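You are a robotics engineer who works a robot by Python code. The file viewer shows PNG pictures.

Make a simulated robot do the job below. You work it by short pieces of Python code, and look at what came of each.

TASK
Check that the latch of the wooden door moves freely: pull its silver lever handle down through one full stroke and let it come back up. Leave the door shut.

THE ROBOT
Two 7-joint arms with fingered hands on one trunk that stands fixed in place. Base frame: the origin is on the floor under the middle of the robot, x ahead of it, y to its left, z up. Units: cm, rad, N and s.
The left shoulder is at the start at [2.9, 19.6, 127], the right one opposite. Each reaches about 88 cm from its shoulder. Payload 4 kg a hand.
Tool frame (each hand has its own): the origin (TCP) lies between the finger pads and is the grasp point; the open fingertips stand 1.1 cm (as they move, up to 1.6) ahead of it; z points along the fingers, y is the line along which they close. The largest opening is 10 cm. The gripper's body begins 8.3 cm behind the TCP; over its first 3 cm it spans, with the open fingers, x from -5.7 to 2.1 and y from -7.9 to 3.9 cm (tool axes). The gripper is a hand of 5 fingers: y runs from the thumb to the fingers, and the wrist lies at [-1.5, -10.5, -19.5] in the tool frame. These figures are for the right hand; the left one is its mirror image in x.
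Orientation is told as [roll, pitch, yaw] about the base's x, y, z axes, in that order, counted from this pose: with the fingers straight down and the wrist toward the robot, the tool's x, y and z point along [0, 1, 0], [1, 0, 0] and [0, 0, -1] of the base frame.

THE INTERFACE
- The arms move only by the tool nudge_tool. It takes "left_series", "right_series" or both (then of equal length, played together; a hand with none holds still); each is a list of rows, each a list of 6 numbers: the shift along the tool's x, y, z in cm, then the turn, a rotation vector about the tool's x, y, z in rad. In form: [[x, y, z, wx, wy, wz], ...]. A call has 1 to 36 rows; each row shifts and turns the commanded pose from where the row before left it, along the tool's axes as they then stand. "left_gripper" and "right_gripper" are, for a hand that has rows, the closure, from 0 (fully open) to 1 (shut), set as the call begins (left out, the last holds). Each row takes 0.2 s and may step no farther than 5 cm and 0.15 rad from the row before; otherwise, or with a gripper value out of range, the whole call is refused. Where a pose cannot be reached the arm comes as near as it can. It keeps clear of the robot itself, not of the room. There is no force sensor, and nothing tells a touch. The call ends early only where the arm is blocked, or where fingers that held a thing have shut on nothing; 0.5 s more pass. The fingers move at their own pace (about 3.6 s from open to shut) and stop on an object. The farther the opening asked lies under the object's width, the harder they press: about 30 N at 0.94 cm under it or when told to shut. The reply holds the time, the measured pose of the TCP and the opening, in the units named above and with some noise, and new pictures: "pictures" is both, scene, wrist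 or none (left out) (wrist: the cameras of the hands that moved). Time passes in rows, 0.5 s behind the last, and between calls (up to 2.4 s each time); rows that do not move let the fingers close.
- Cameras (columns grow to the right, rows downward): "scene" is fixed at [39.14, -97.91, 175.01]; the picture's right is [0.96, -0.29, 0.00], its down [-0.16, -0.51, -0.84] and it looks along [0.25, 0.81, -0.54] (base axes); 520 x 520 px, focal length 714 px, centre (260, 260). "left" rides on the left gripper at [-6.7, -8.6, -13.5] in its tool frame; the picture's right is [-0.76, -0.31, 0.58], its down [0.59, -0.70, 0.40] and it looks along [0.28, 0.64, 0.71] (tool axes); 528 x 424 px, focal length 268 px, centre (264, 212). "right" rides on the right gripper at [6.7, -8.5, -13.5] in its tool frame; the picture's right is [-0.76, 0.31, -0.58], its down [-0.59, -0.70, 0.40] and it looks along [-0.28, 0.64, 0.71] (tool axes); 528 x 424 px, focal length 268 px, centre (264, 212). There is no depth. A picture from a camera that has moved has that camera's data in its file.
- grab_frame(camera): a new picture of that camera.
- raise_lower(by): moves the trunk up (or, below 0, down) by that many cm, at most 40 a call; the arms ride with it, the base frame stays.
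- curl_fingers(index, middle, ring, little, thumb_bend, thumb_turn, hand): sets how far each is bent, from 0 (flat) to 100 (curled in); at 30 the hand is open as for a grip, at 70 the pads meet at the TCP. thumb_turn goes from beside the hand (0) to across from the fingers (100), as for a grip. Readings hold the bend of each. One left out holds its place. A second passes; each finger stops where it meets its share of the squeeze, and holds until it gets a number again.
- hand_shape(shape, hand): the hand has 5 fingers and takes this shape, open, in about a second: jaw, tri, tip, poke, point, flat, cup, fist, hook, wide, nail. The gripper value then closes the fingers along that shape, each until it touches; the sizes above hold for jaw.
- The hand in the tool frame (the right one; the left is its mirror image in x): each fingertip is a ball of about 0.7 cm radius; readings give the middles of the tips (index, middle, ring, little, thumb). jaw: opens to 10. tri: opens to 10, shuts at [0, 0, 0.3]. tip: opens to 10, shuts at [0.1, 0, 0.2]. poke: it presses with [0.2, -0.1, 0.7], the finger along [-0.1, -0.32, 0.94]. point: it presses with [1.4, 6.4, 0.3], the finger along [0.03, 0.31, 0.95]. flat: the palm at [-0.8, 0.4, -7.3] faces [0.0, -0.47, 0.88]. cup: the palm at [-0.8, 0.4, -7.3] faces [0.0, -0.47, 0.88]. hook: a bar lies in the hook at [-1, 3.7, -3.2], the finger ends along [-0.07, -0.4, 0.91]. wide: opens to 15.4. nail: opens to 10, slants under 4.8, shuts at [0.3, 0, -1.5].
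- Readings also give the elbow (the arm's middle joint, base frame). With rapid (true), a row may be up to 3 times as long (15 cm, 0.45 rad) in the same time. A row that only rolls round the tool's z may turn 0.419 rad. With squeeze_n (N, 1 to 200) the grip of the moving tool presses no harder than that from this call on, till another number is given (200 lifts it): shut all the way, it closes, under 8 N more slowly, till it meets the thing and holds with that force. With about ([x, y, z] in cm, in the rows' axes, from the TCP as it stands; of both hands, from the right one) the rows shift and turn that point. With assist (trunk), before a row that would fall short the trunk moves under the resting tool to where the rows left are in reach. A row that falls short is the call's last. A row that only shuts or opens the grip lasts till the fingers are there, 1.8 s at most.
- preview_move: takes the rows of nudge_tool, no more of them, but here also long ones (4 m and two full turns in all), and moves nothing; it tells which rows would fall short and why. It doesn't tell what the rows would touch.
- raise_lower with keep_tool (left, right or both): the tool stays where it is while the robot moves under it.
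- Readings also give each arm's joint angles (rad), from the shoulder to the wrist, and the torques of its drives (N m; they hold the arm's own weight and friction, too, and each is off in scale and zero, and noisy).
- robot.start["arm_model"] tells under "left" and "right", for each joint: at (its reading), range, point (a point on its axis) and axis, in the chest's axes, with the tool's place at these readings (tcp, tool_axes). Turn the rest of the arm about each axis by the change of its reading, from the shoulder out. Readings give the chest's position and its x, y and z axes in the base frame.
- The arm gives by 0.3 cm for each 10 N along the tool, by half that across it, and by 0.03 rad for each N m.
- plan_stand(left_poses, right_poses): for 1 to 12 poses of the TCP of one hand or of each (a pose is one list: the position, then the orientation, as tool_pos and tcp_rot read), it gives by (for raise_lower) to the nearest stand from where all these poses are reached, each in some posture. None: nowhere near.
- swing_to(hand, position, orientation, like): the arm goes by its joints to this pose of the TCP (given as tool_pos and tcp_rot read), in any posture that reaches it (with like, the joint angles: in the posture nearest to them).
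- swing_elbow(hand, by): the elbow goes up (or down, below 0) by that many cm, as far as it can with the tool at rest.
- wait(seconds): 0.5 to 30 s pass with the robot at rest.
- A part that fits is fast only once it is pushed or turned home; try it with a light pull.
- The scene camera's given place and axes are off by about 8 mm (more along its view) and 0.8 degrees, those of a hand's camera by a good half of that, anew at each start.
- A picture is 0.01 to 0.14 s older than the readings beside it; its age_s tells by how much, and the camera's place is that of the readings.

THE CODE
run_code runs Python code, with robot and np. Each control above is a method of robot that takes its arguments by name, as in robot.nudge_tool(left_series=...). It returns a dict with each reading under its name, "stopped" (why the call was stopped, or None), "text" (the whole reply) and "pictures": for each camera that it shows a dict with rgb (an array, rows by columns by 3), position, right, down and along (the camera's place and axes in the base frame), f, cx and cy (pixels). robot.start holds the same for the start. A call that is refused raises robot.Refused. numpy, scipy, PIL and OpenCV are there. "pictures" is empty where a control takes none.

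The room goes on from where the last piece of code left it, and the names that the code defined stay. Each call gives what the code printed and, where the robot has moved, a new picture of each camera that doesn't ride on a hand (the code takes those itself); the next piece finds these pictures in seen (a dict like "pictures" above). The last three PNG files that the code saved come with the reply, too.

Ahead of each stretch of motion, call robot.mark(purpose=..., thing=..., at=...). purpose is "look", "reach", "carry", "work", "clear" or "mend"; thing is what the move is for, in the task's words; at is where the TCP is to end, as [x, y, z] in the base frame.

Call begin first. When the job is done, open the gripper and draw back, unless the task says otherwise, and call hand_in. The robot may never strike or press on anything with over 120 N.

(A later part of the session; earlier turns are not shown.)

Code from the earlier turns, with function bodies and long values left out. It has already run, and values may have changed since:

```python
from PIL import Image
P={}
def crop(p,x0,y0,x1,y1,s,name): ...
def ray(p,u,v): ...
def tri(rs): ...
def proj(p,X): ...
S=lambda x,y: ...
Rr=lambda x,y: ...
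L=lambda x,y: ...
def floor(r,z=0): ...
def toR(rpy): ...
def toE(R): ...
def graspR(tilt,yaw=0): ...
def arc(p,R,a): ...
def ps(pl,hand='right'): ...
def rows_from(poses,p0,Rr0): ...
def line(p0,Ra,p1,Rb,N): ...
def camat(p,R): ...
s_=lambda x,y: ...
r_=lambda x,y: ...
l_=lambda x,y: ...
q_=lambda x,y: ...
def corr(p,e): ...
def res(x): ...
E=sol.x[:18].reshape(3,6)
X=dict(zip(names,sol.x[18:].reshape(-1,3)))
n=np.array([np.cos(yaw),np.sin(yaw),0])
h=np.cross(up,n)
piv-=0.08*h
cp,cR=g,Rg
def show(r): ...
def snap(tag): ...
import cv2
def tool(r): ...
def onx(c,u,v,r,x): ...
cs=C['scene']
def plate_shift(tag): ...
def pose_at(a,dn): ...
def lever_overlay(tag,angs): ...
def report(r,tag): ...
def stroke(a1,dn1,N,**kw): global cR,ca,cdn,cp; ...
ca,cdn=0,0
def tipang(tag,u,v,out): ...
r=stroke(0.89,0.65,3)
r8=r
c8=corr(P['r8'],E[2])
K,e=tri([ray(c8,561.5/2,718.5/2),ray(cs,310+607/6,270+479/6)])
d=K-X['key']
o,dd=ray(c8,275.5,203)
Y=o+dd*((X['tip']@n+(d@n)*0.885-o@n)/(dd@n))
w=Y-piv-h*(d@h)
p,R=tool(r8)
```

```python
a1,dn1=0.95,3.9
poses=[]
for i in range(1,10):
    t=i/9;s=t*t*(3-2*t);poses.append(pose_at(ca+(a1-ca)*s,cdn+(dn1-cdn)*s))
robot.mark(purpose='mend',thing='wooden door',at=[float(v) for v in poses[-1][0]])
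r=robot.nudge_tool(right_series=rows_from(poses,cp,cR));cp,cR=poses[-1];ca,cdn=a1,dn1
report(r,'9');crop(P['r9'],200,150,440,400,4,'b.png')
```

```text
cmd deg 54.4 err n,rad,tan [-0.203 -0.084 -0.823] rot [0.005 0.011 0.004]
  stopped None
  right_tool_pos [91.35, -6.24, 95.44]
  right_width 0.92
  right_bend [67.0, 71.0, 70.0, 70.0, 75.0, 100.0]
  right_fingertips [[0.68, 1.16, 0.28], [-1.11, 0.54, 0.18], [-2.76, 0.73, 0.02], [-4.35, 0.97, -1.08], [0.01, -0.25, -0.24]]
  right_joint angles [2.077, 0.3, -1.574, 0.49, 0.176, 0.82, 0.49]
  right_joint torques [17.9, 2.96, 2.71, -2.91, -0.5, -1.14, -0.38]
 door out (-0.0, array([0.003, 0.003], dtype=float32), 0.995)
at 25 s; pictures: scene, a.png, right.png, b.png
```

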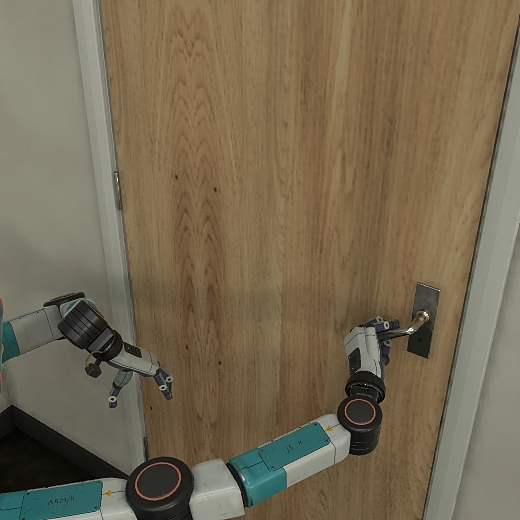

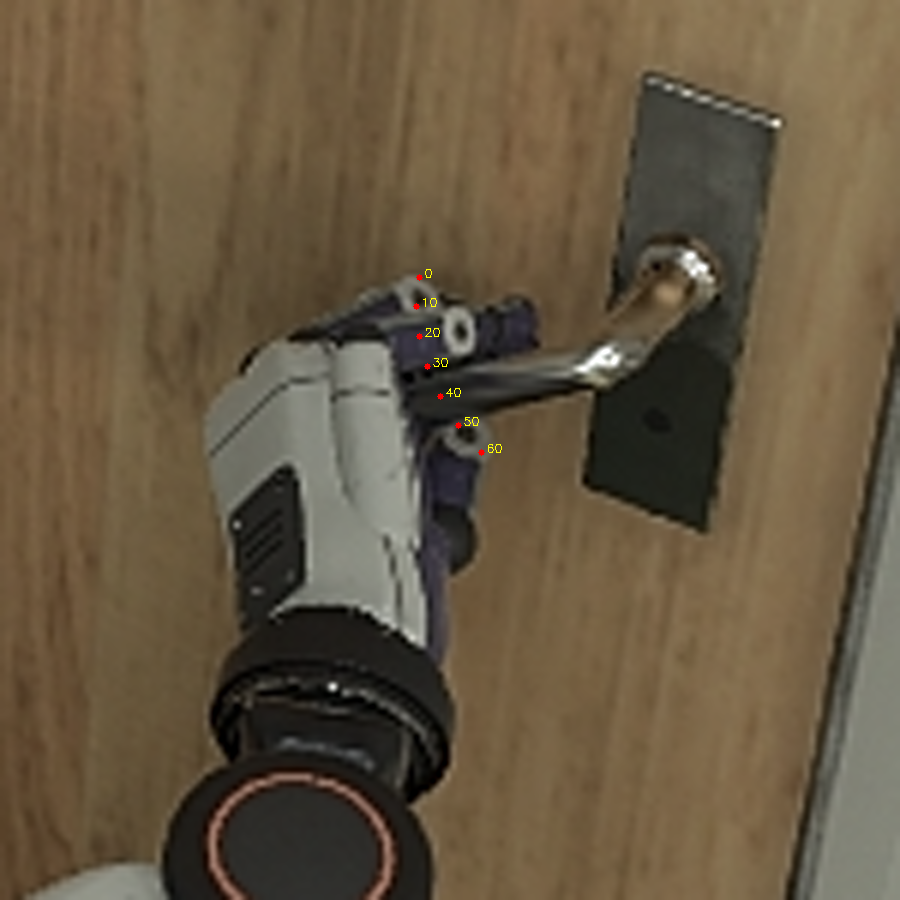

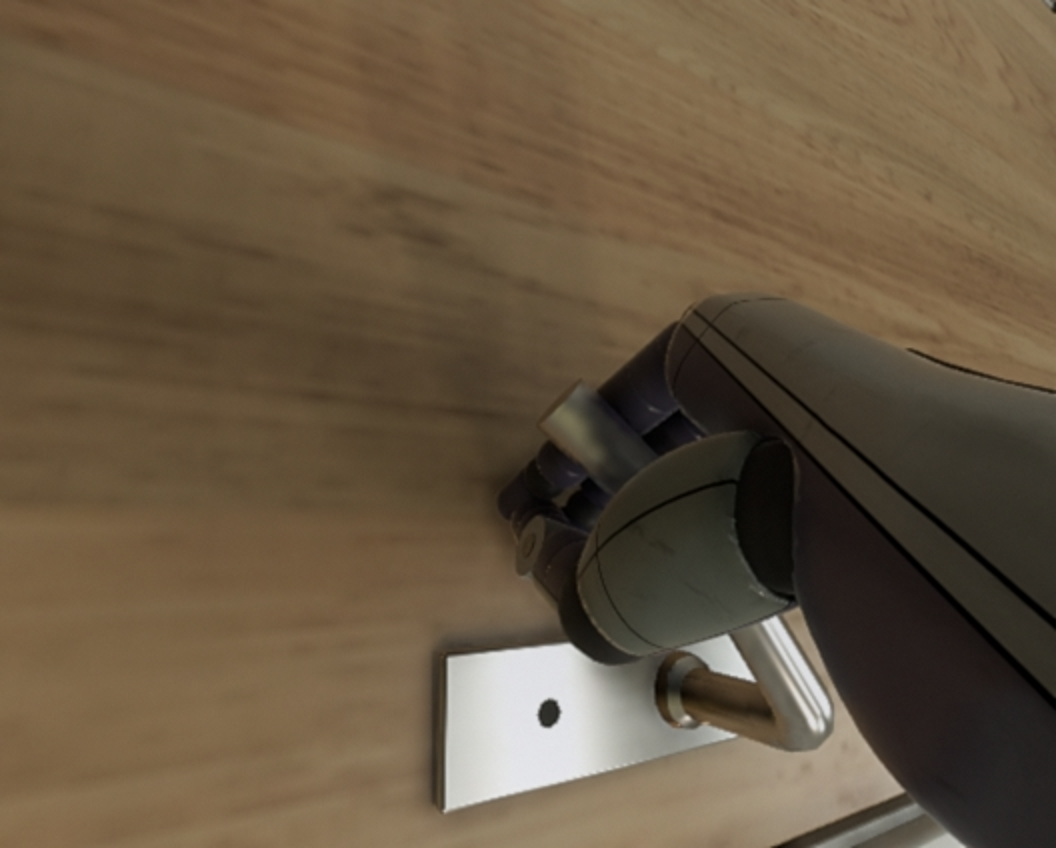

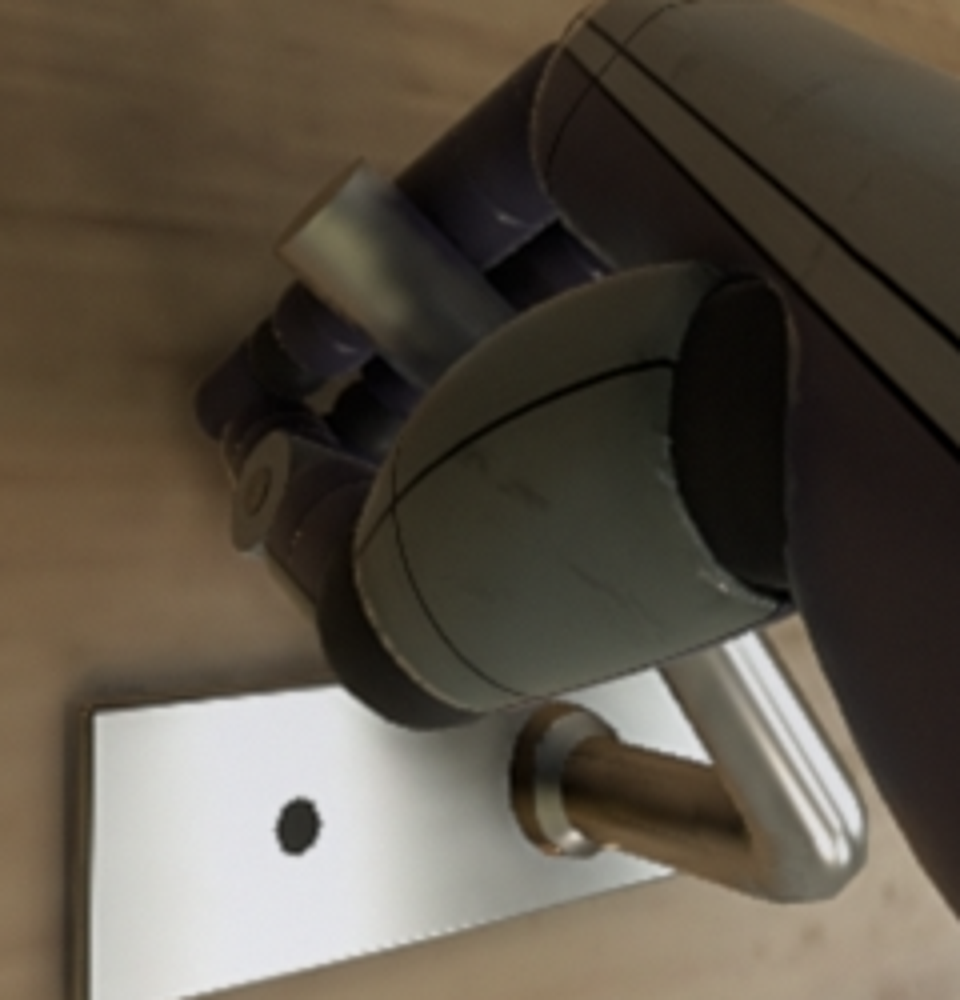

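```python
ang=tipang('9',279.6,202,0);print(ang)
assert abs(ang[0]-42.5)<1.3
a1=0.05;poses=[]
for i in range(1,15):
    t=i/14;s=t*t*(3-2*t);a=ca+(a1-ca)*s
    poses.append(pose_at(a,np.interp(a,[0.05,0.3,0.85,0.95],[3.5,3.75,3.8,3.9])))
rows=rows_from(poses,cp,cR)
t=robot.preview_move(right_series=rows)['text'];print(t)
assert t.startswith('every row')
robot.mark(purpose='work',thing='silver lever handle',at=[float(v) for v in poses[-1][0]])
r=robot.nudge_tool(right_series=rows);cp,cR=poses[-1];ca,cdn=a1,3.5
report(r,'10')
```

```text
(np.float64(43.2), np.float64(11.68))
every row is in reach
right fingertips at the last pose, as now bent (base frame): [[89.5, -3.3, 102.2], [90.0, -4.5, 101.7], [90.8, -6.0, 102.0], [91.0, -7.6, 102.8], [89.0, -4.0, 101.7]]
cmd deg 2.9 err n,rad,tan [-0.055  0.173 -0.061] rot [0.002 0.004 0.006]
  stopped None
  right_tool_pos [89.16, -3.9, 101.4]
  right_width 0.23
  right_bend [67.0, 71.0, 71.0, 71.0, 68.0, 100.0]
  right_fingertips [[0.65, 1.1, 0.25], [-1.08, 0.47, 0.42], [-2.81, 0.42, 0.08], [-4.23, 0.61, -1.16], [-0.12, -0.88, 0.16]]
  right_joint angles [2.012, 0.44, -1.328, 0.962, 0.524, 0.251, 0.855]
  right_joint torques [23.82, 0.87, 8.08, 0.7, 0.21, 0.67, -0.13]
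 door out (0.09, array([-0.104,  0.373], dtype=float32), 0.973)
at 28 s; pictures: scene, a.png, right.png
```

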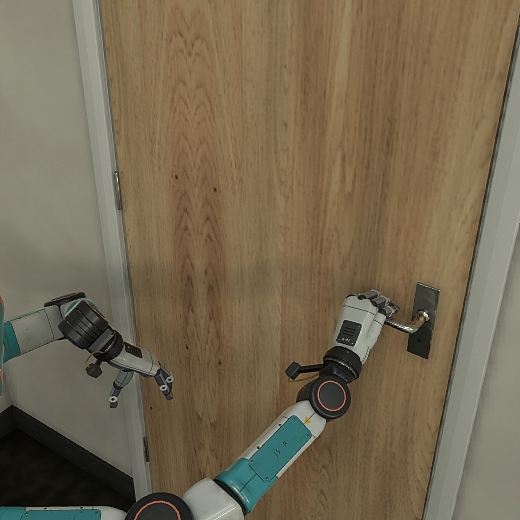

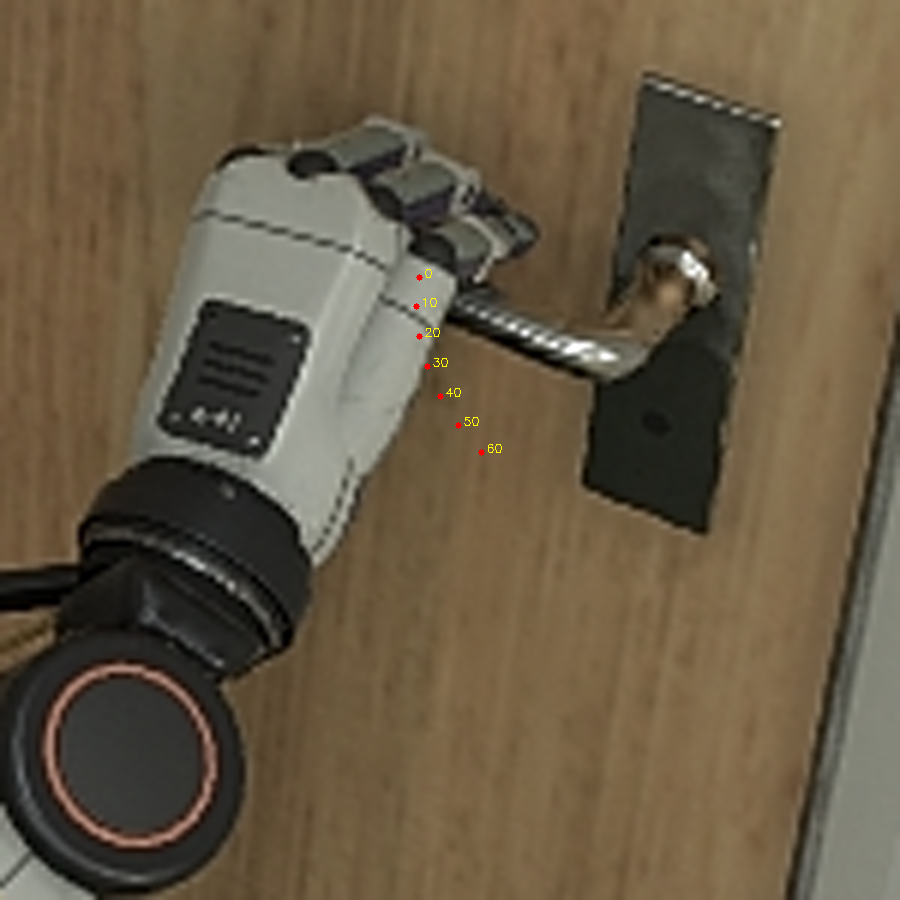

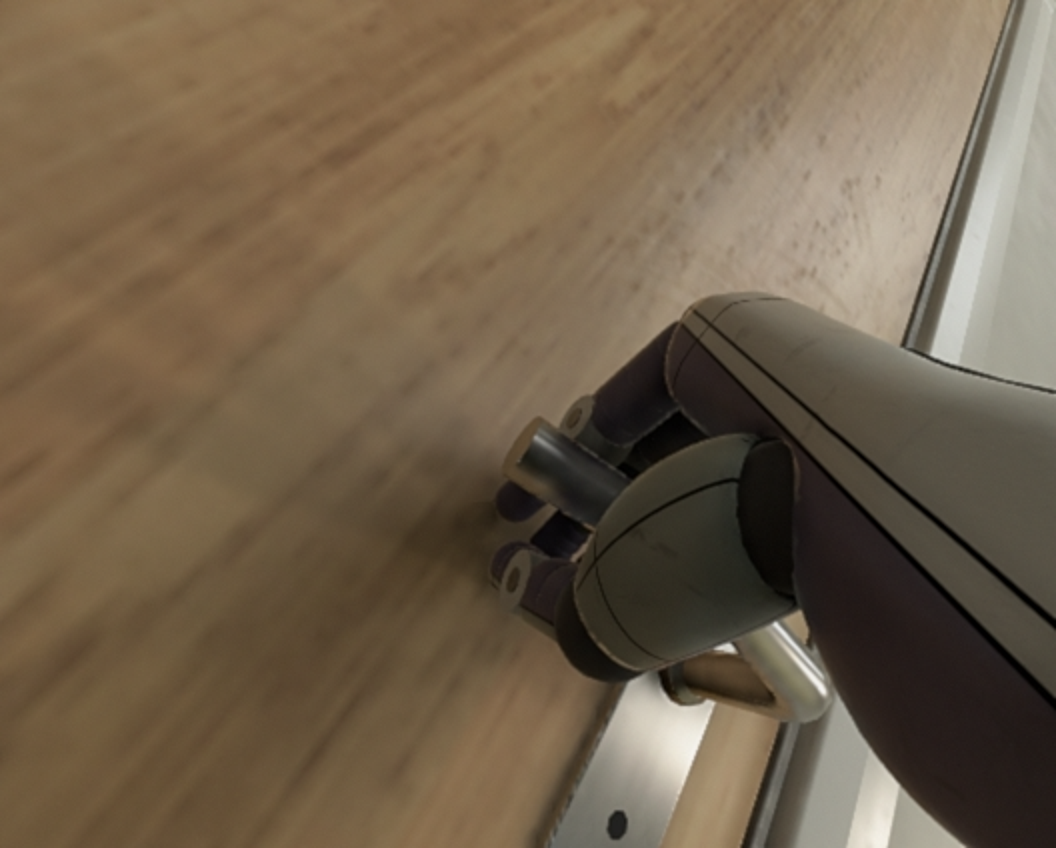

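```python
steps=[0.35,0.35,0.3,0.3,0.35,0.45,0.7,1.1,1.6,2.0,2.2,2.2,1.9,1.4,0.9,0.4]
rows=[[0,-0.07 if i<5 else 0,-s,0,0,0] for i,s in enumerate(steps)]
end=cp+cR@np.array(rows)[:,:3].sum(0)
t=robot.preview_move(right_series=rows)['text'];print(t)
assert t.startswith('every row')
robot.mark(purpose='clear',thing='silver lever handle',at=[float(v) for v in end])
r=robot.nudge_tool(right_series=rows,right_gripper=0.0);cp=end
show(r);snap('11');print('door out',plate_shift('s11'))
crop(P['r11'],0,0,528,424,2,'right.png')
c=corr(P['r11'],E[2]);print('tip expected',proj(c,X['tip'])*2)
Image.fromarray(np.hstack([cv2.resize(P[k]['rgb'][265:375,340:490],None,fx=4,fy=4,interpolation=cv2.INTER_CUBIC) for k in ['scene','s11']])).save('a.png')
```

```text
every row is in reach
right fingertips at the last pose, as now bent (base frame): [[76.3, -12.5, 105.9], [77.4, -14.0, 105.4], [78.2, -15.5, 105.7], [78.2, -17.4, 106.5], [76.5, -13.7, 104.1]]
time_s: 31.6
right_tool_pos: [76.35, -13.36, 105.03]
right_tcp_rot: [-0.499, -1.285, 1.153]
right_width: 10.0
right_shape: jaw
right_bend: [30.0, 30.0, 29.0, 30.0, 27.0, 98.0]
right_fingertips: [[0.57, 5.48, 0.02], [-1.15, 5.6, 0.35], [-2.82, 5.74, 0.06], [-4.28, 5.31, -2.11], [0.01, -5.87, 0.34]]
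right_joint angles: [2.002, 0.918, -1.237, 1.599, 0.586, 0.042, 0.894]
right_joint torques: [18.4, 0.12, 9.24, 0.27, 0.09, 0.57, -0.01]
right_elbow: [36.44, -45.02, 88.68]
right joints allow a turn about the tool's z of: [3.142, -5.061]
trunk travel left (down, up): [-6.9, 67.8]
chest position: [11.44, 0.07, 87.11]
stopped None
door out (0.04, array([-0.007,  0.207], dtype=float32), 0.992)
tip expected [329.698 571.543]
at 32 s; pictures: scene, right.png, a.png
```

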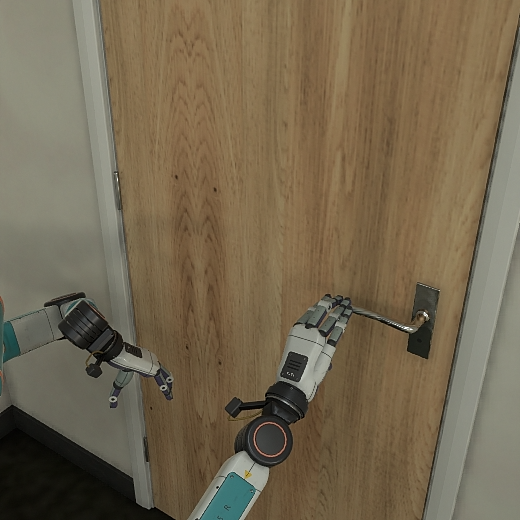

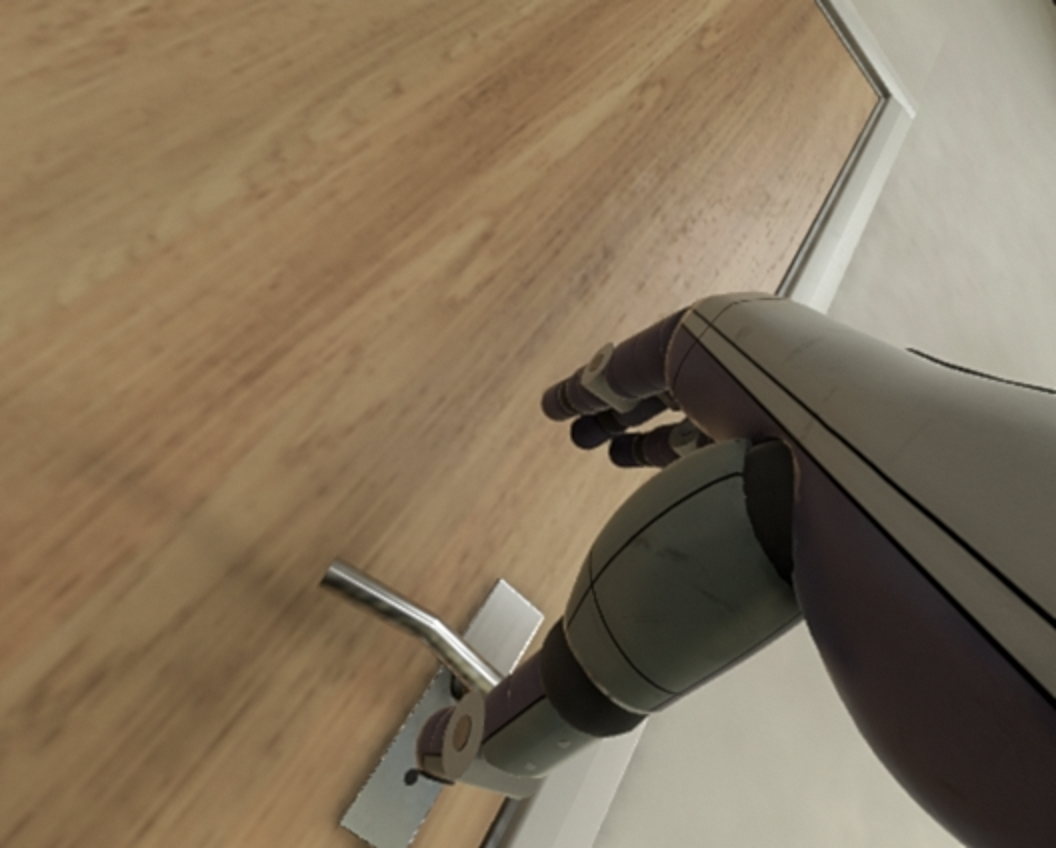

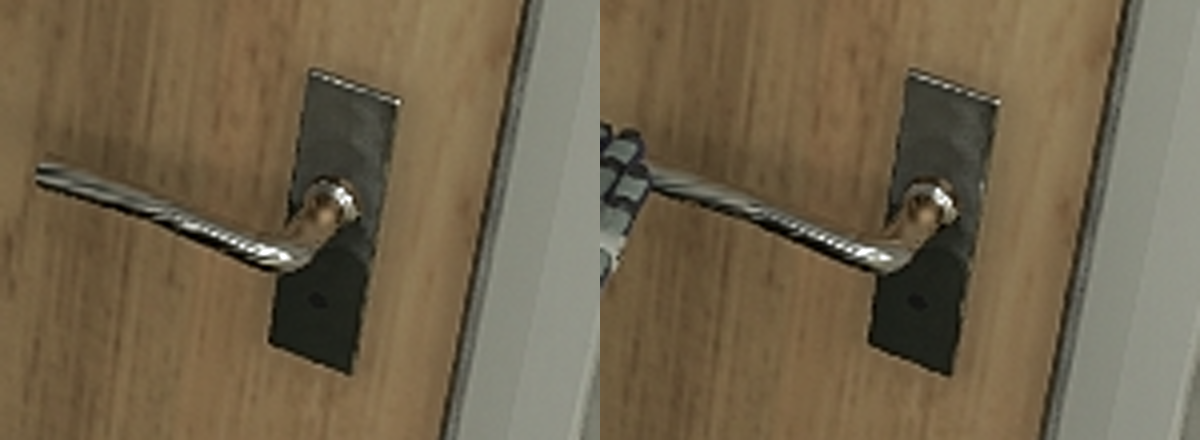

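Request:
hand_in()

```text
Handed in.
```

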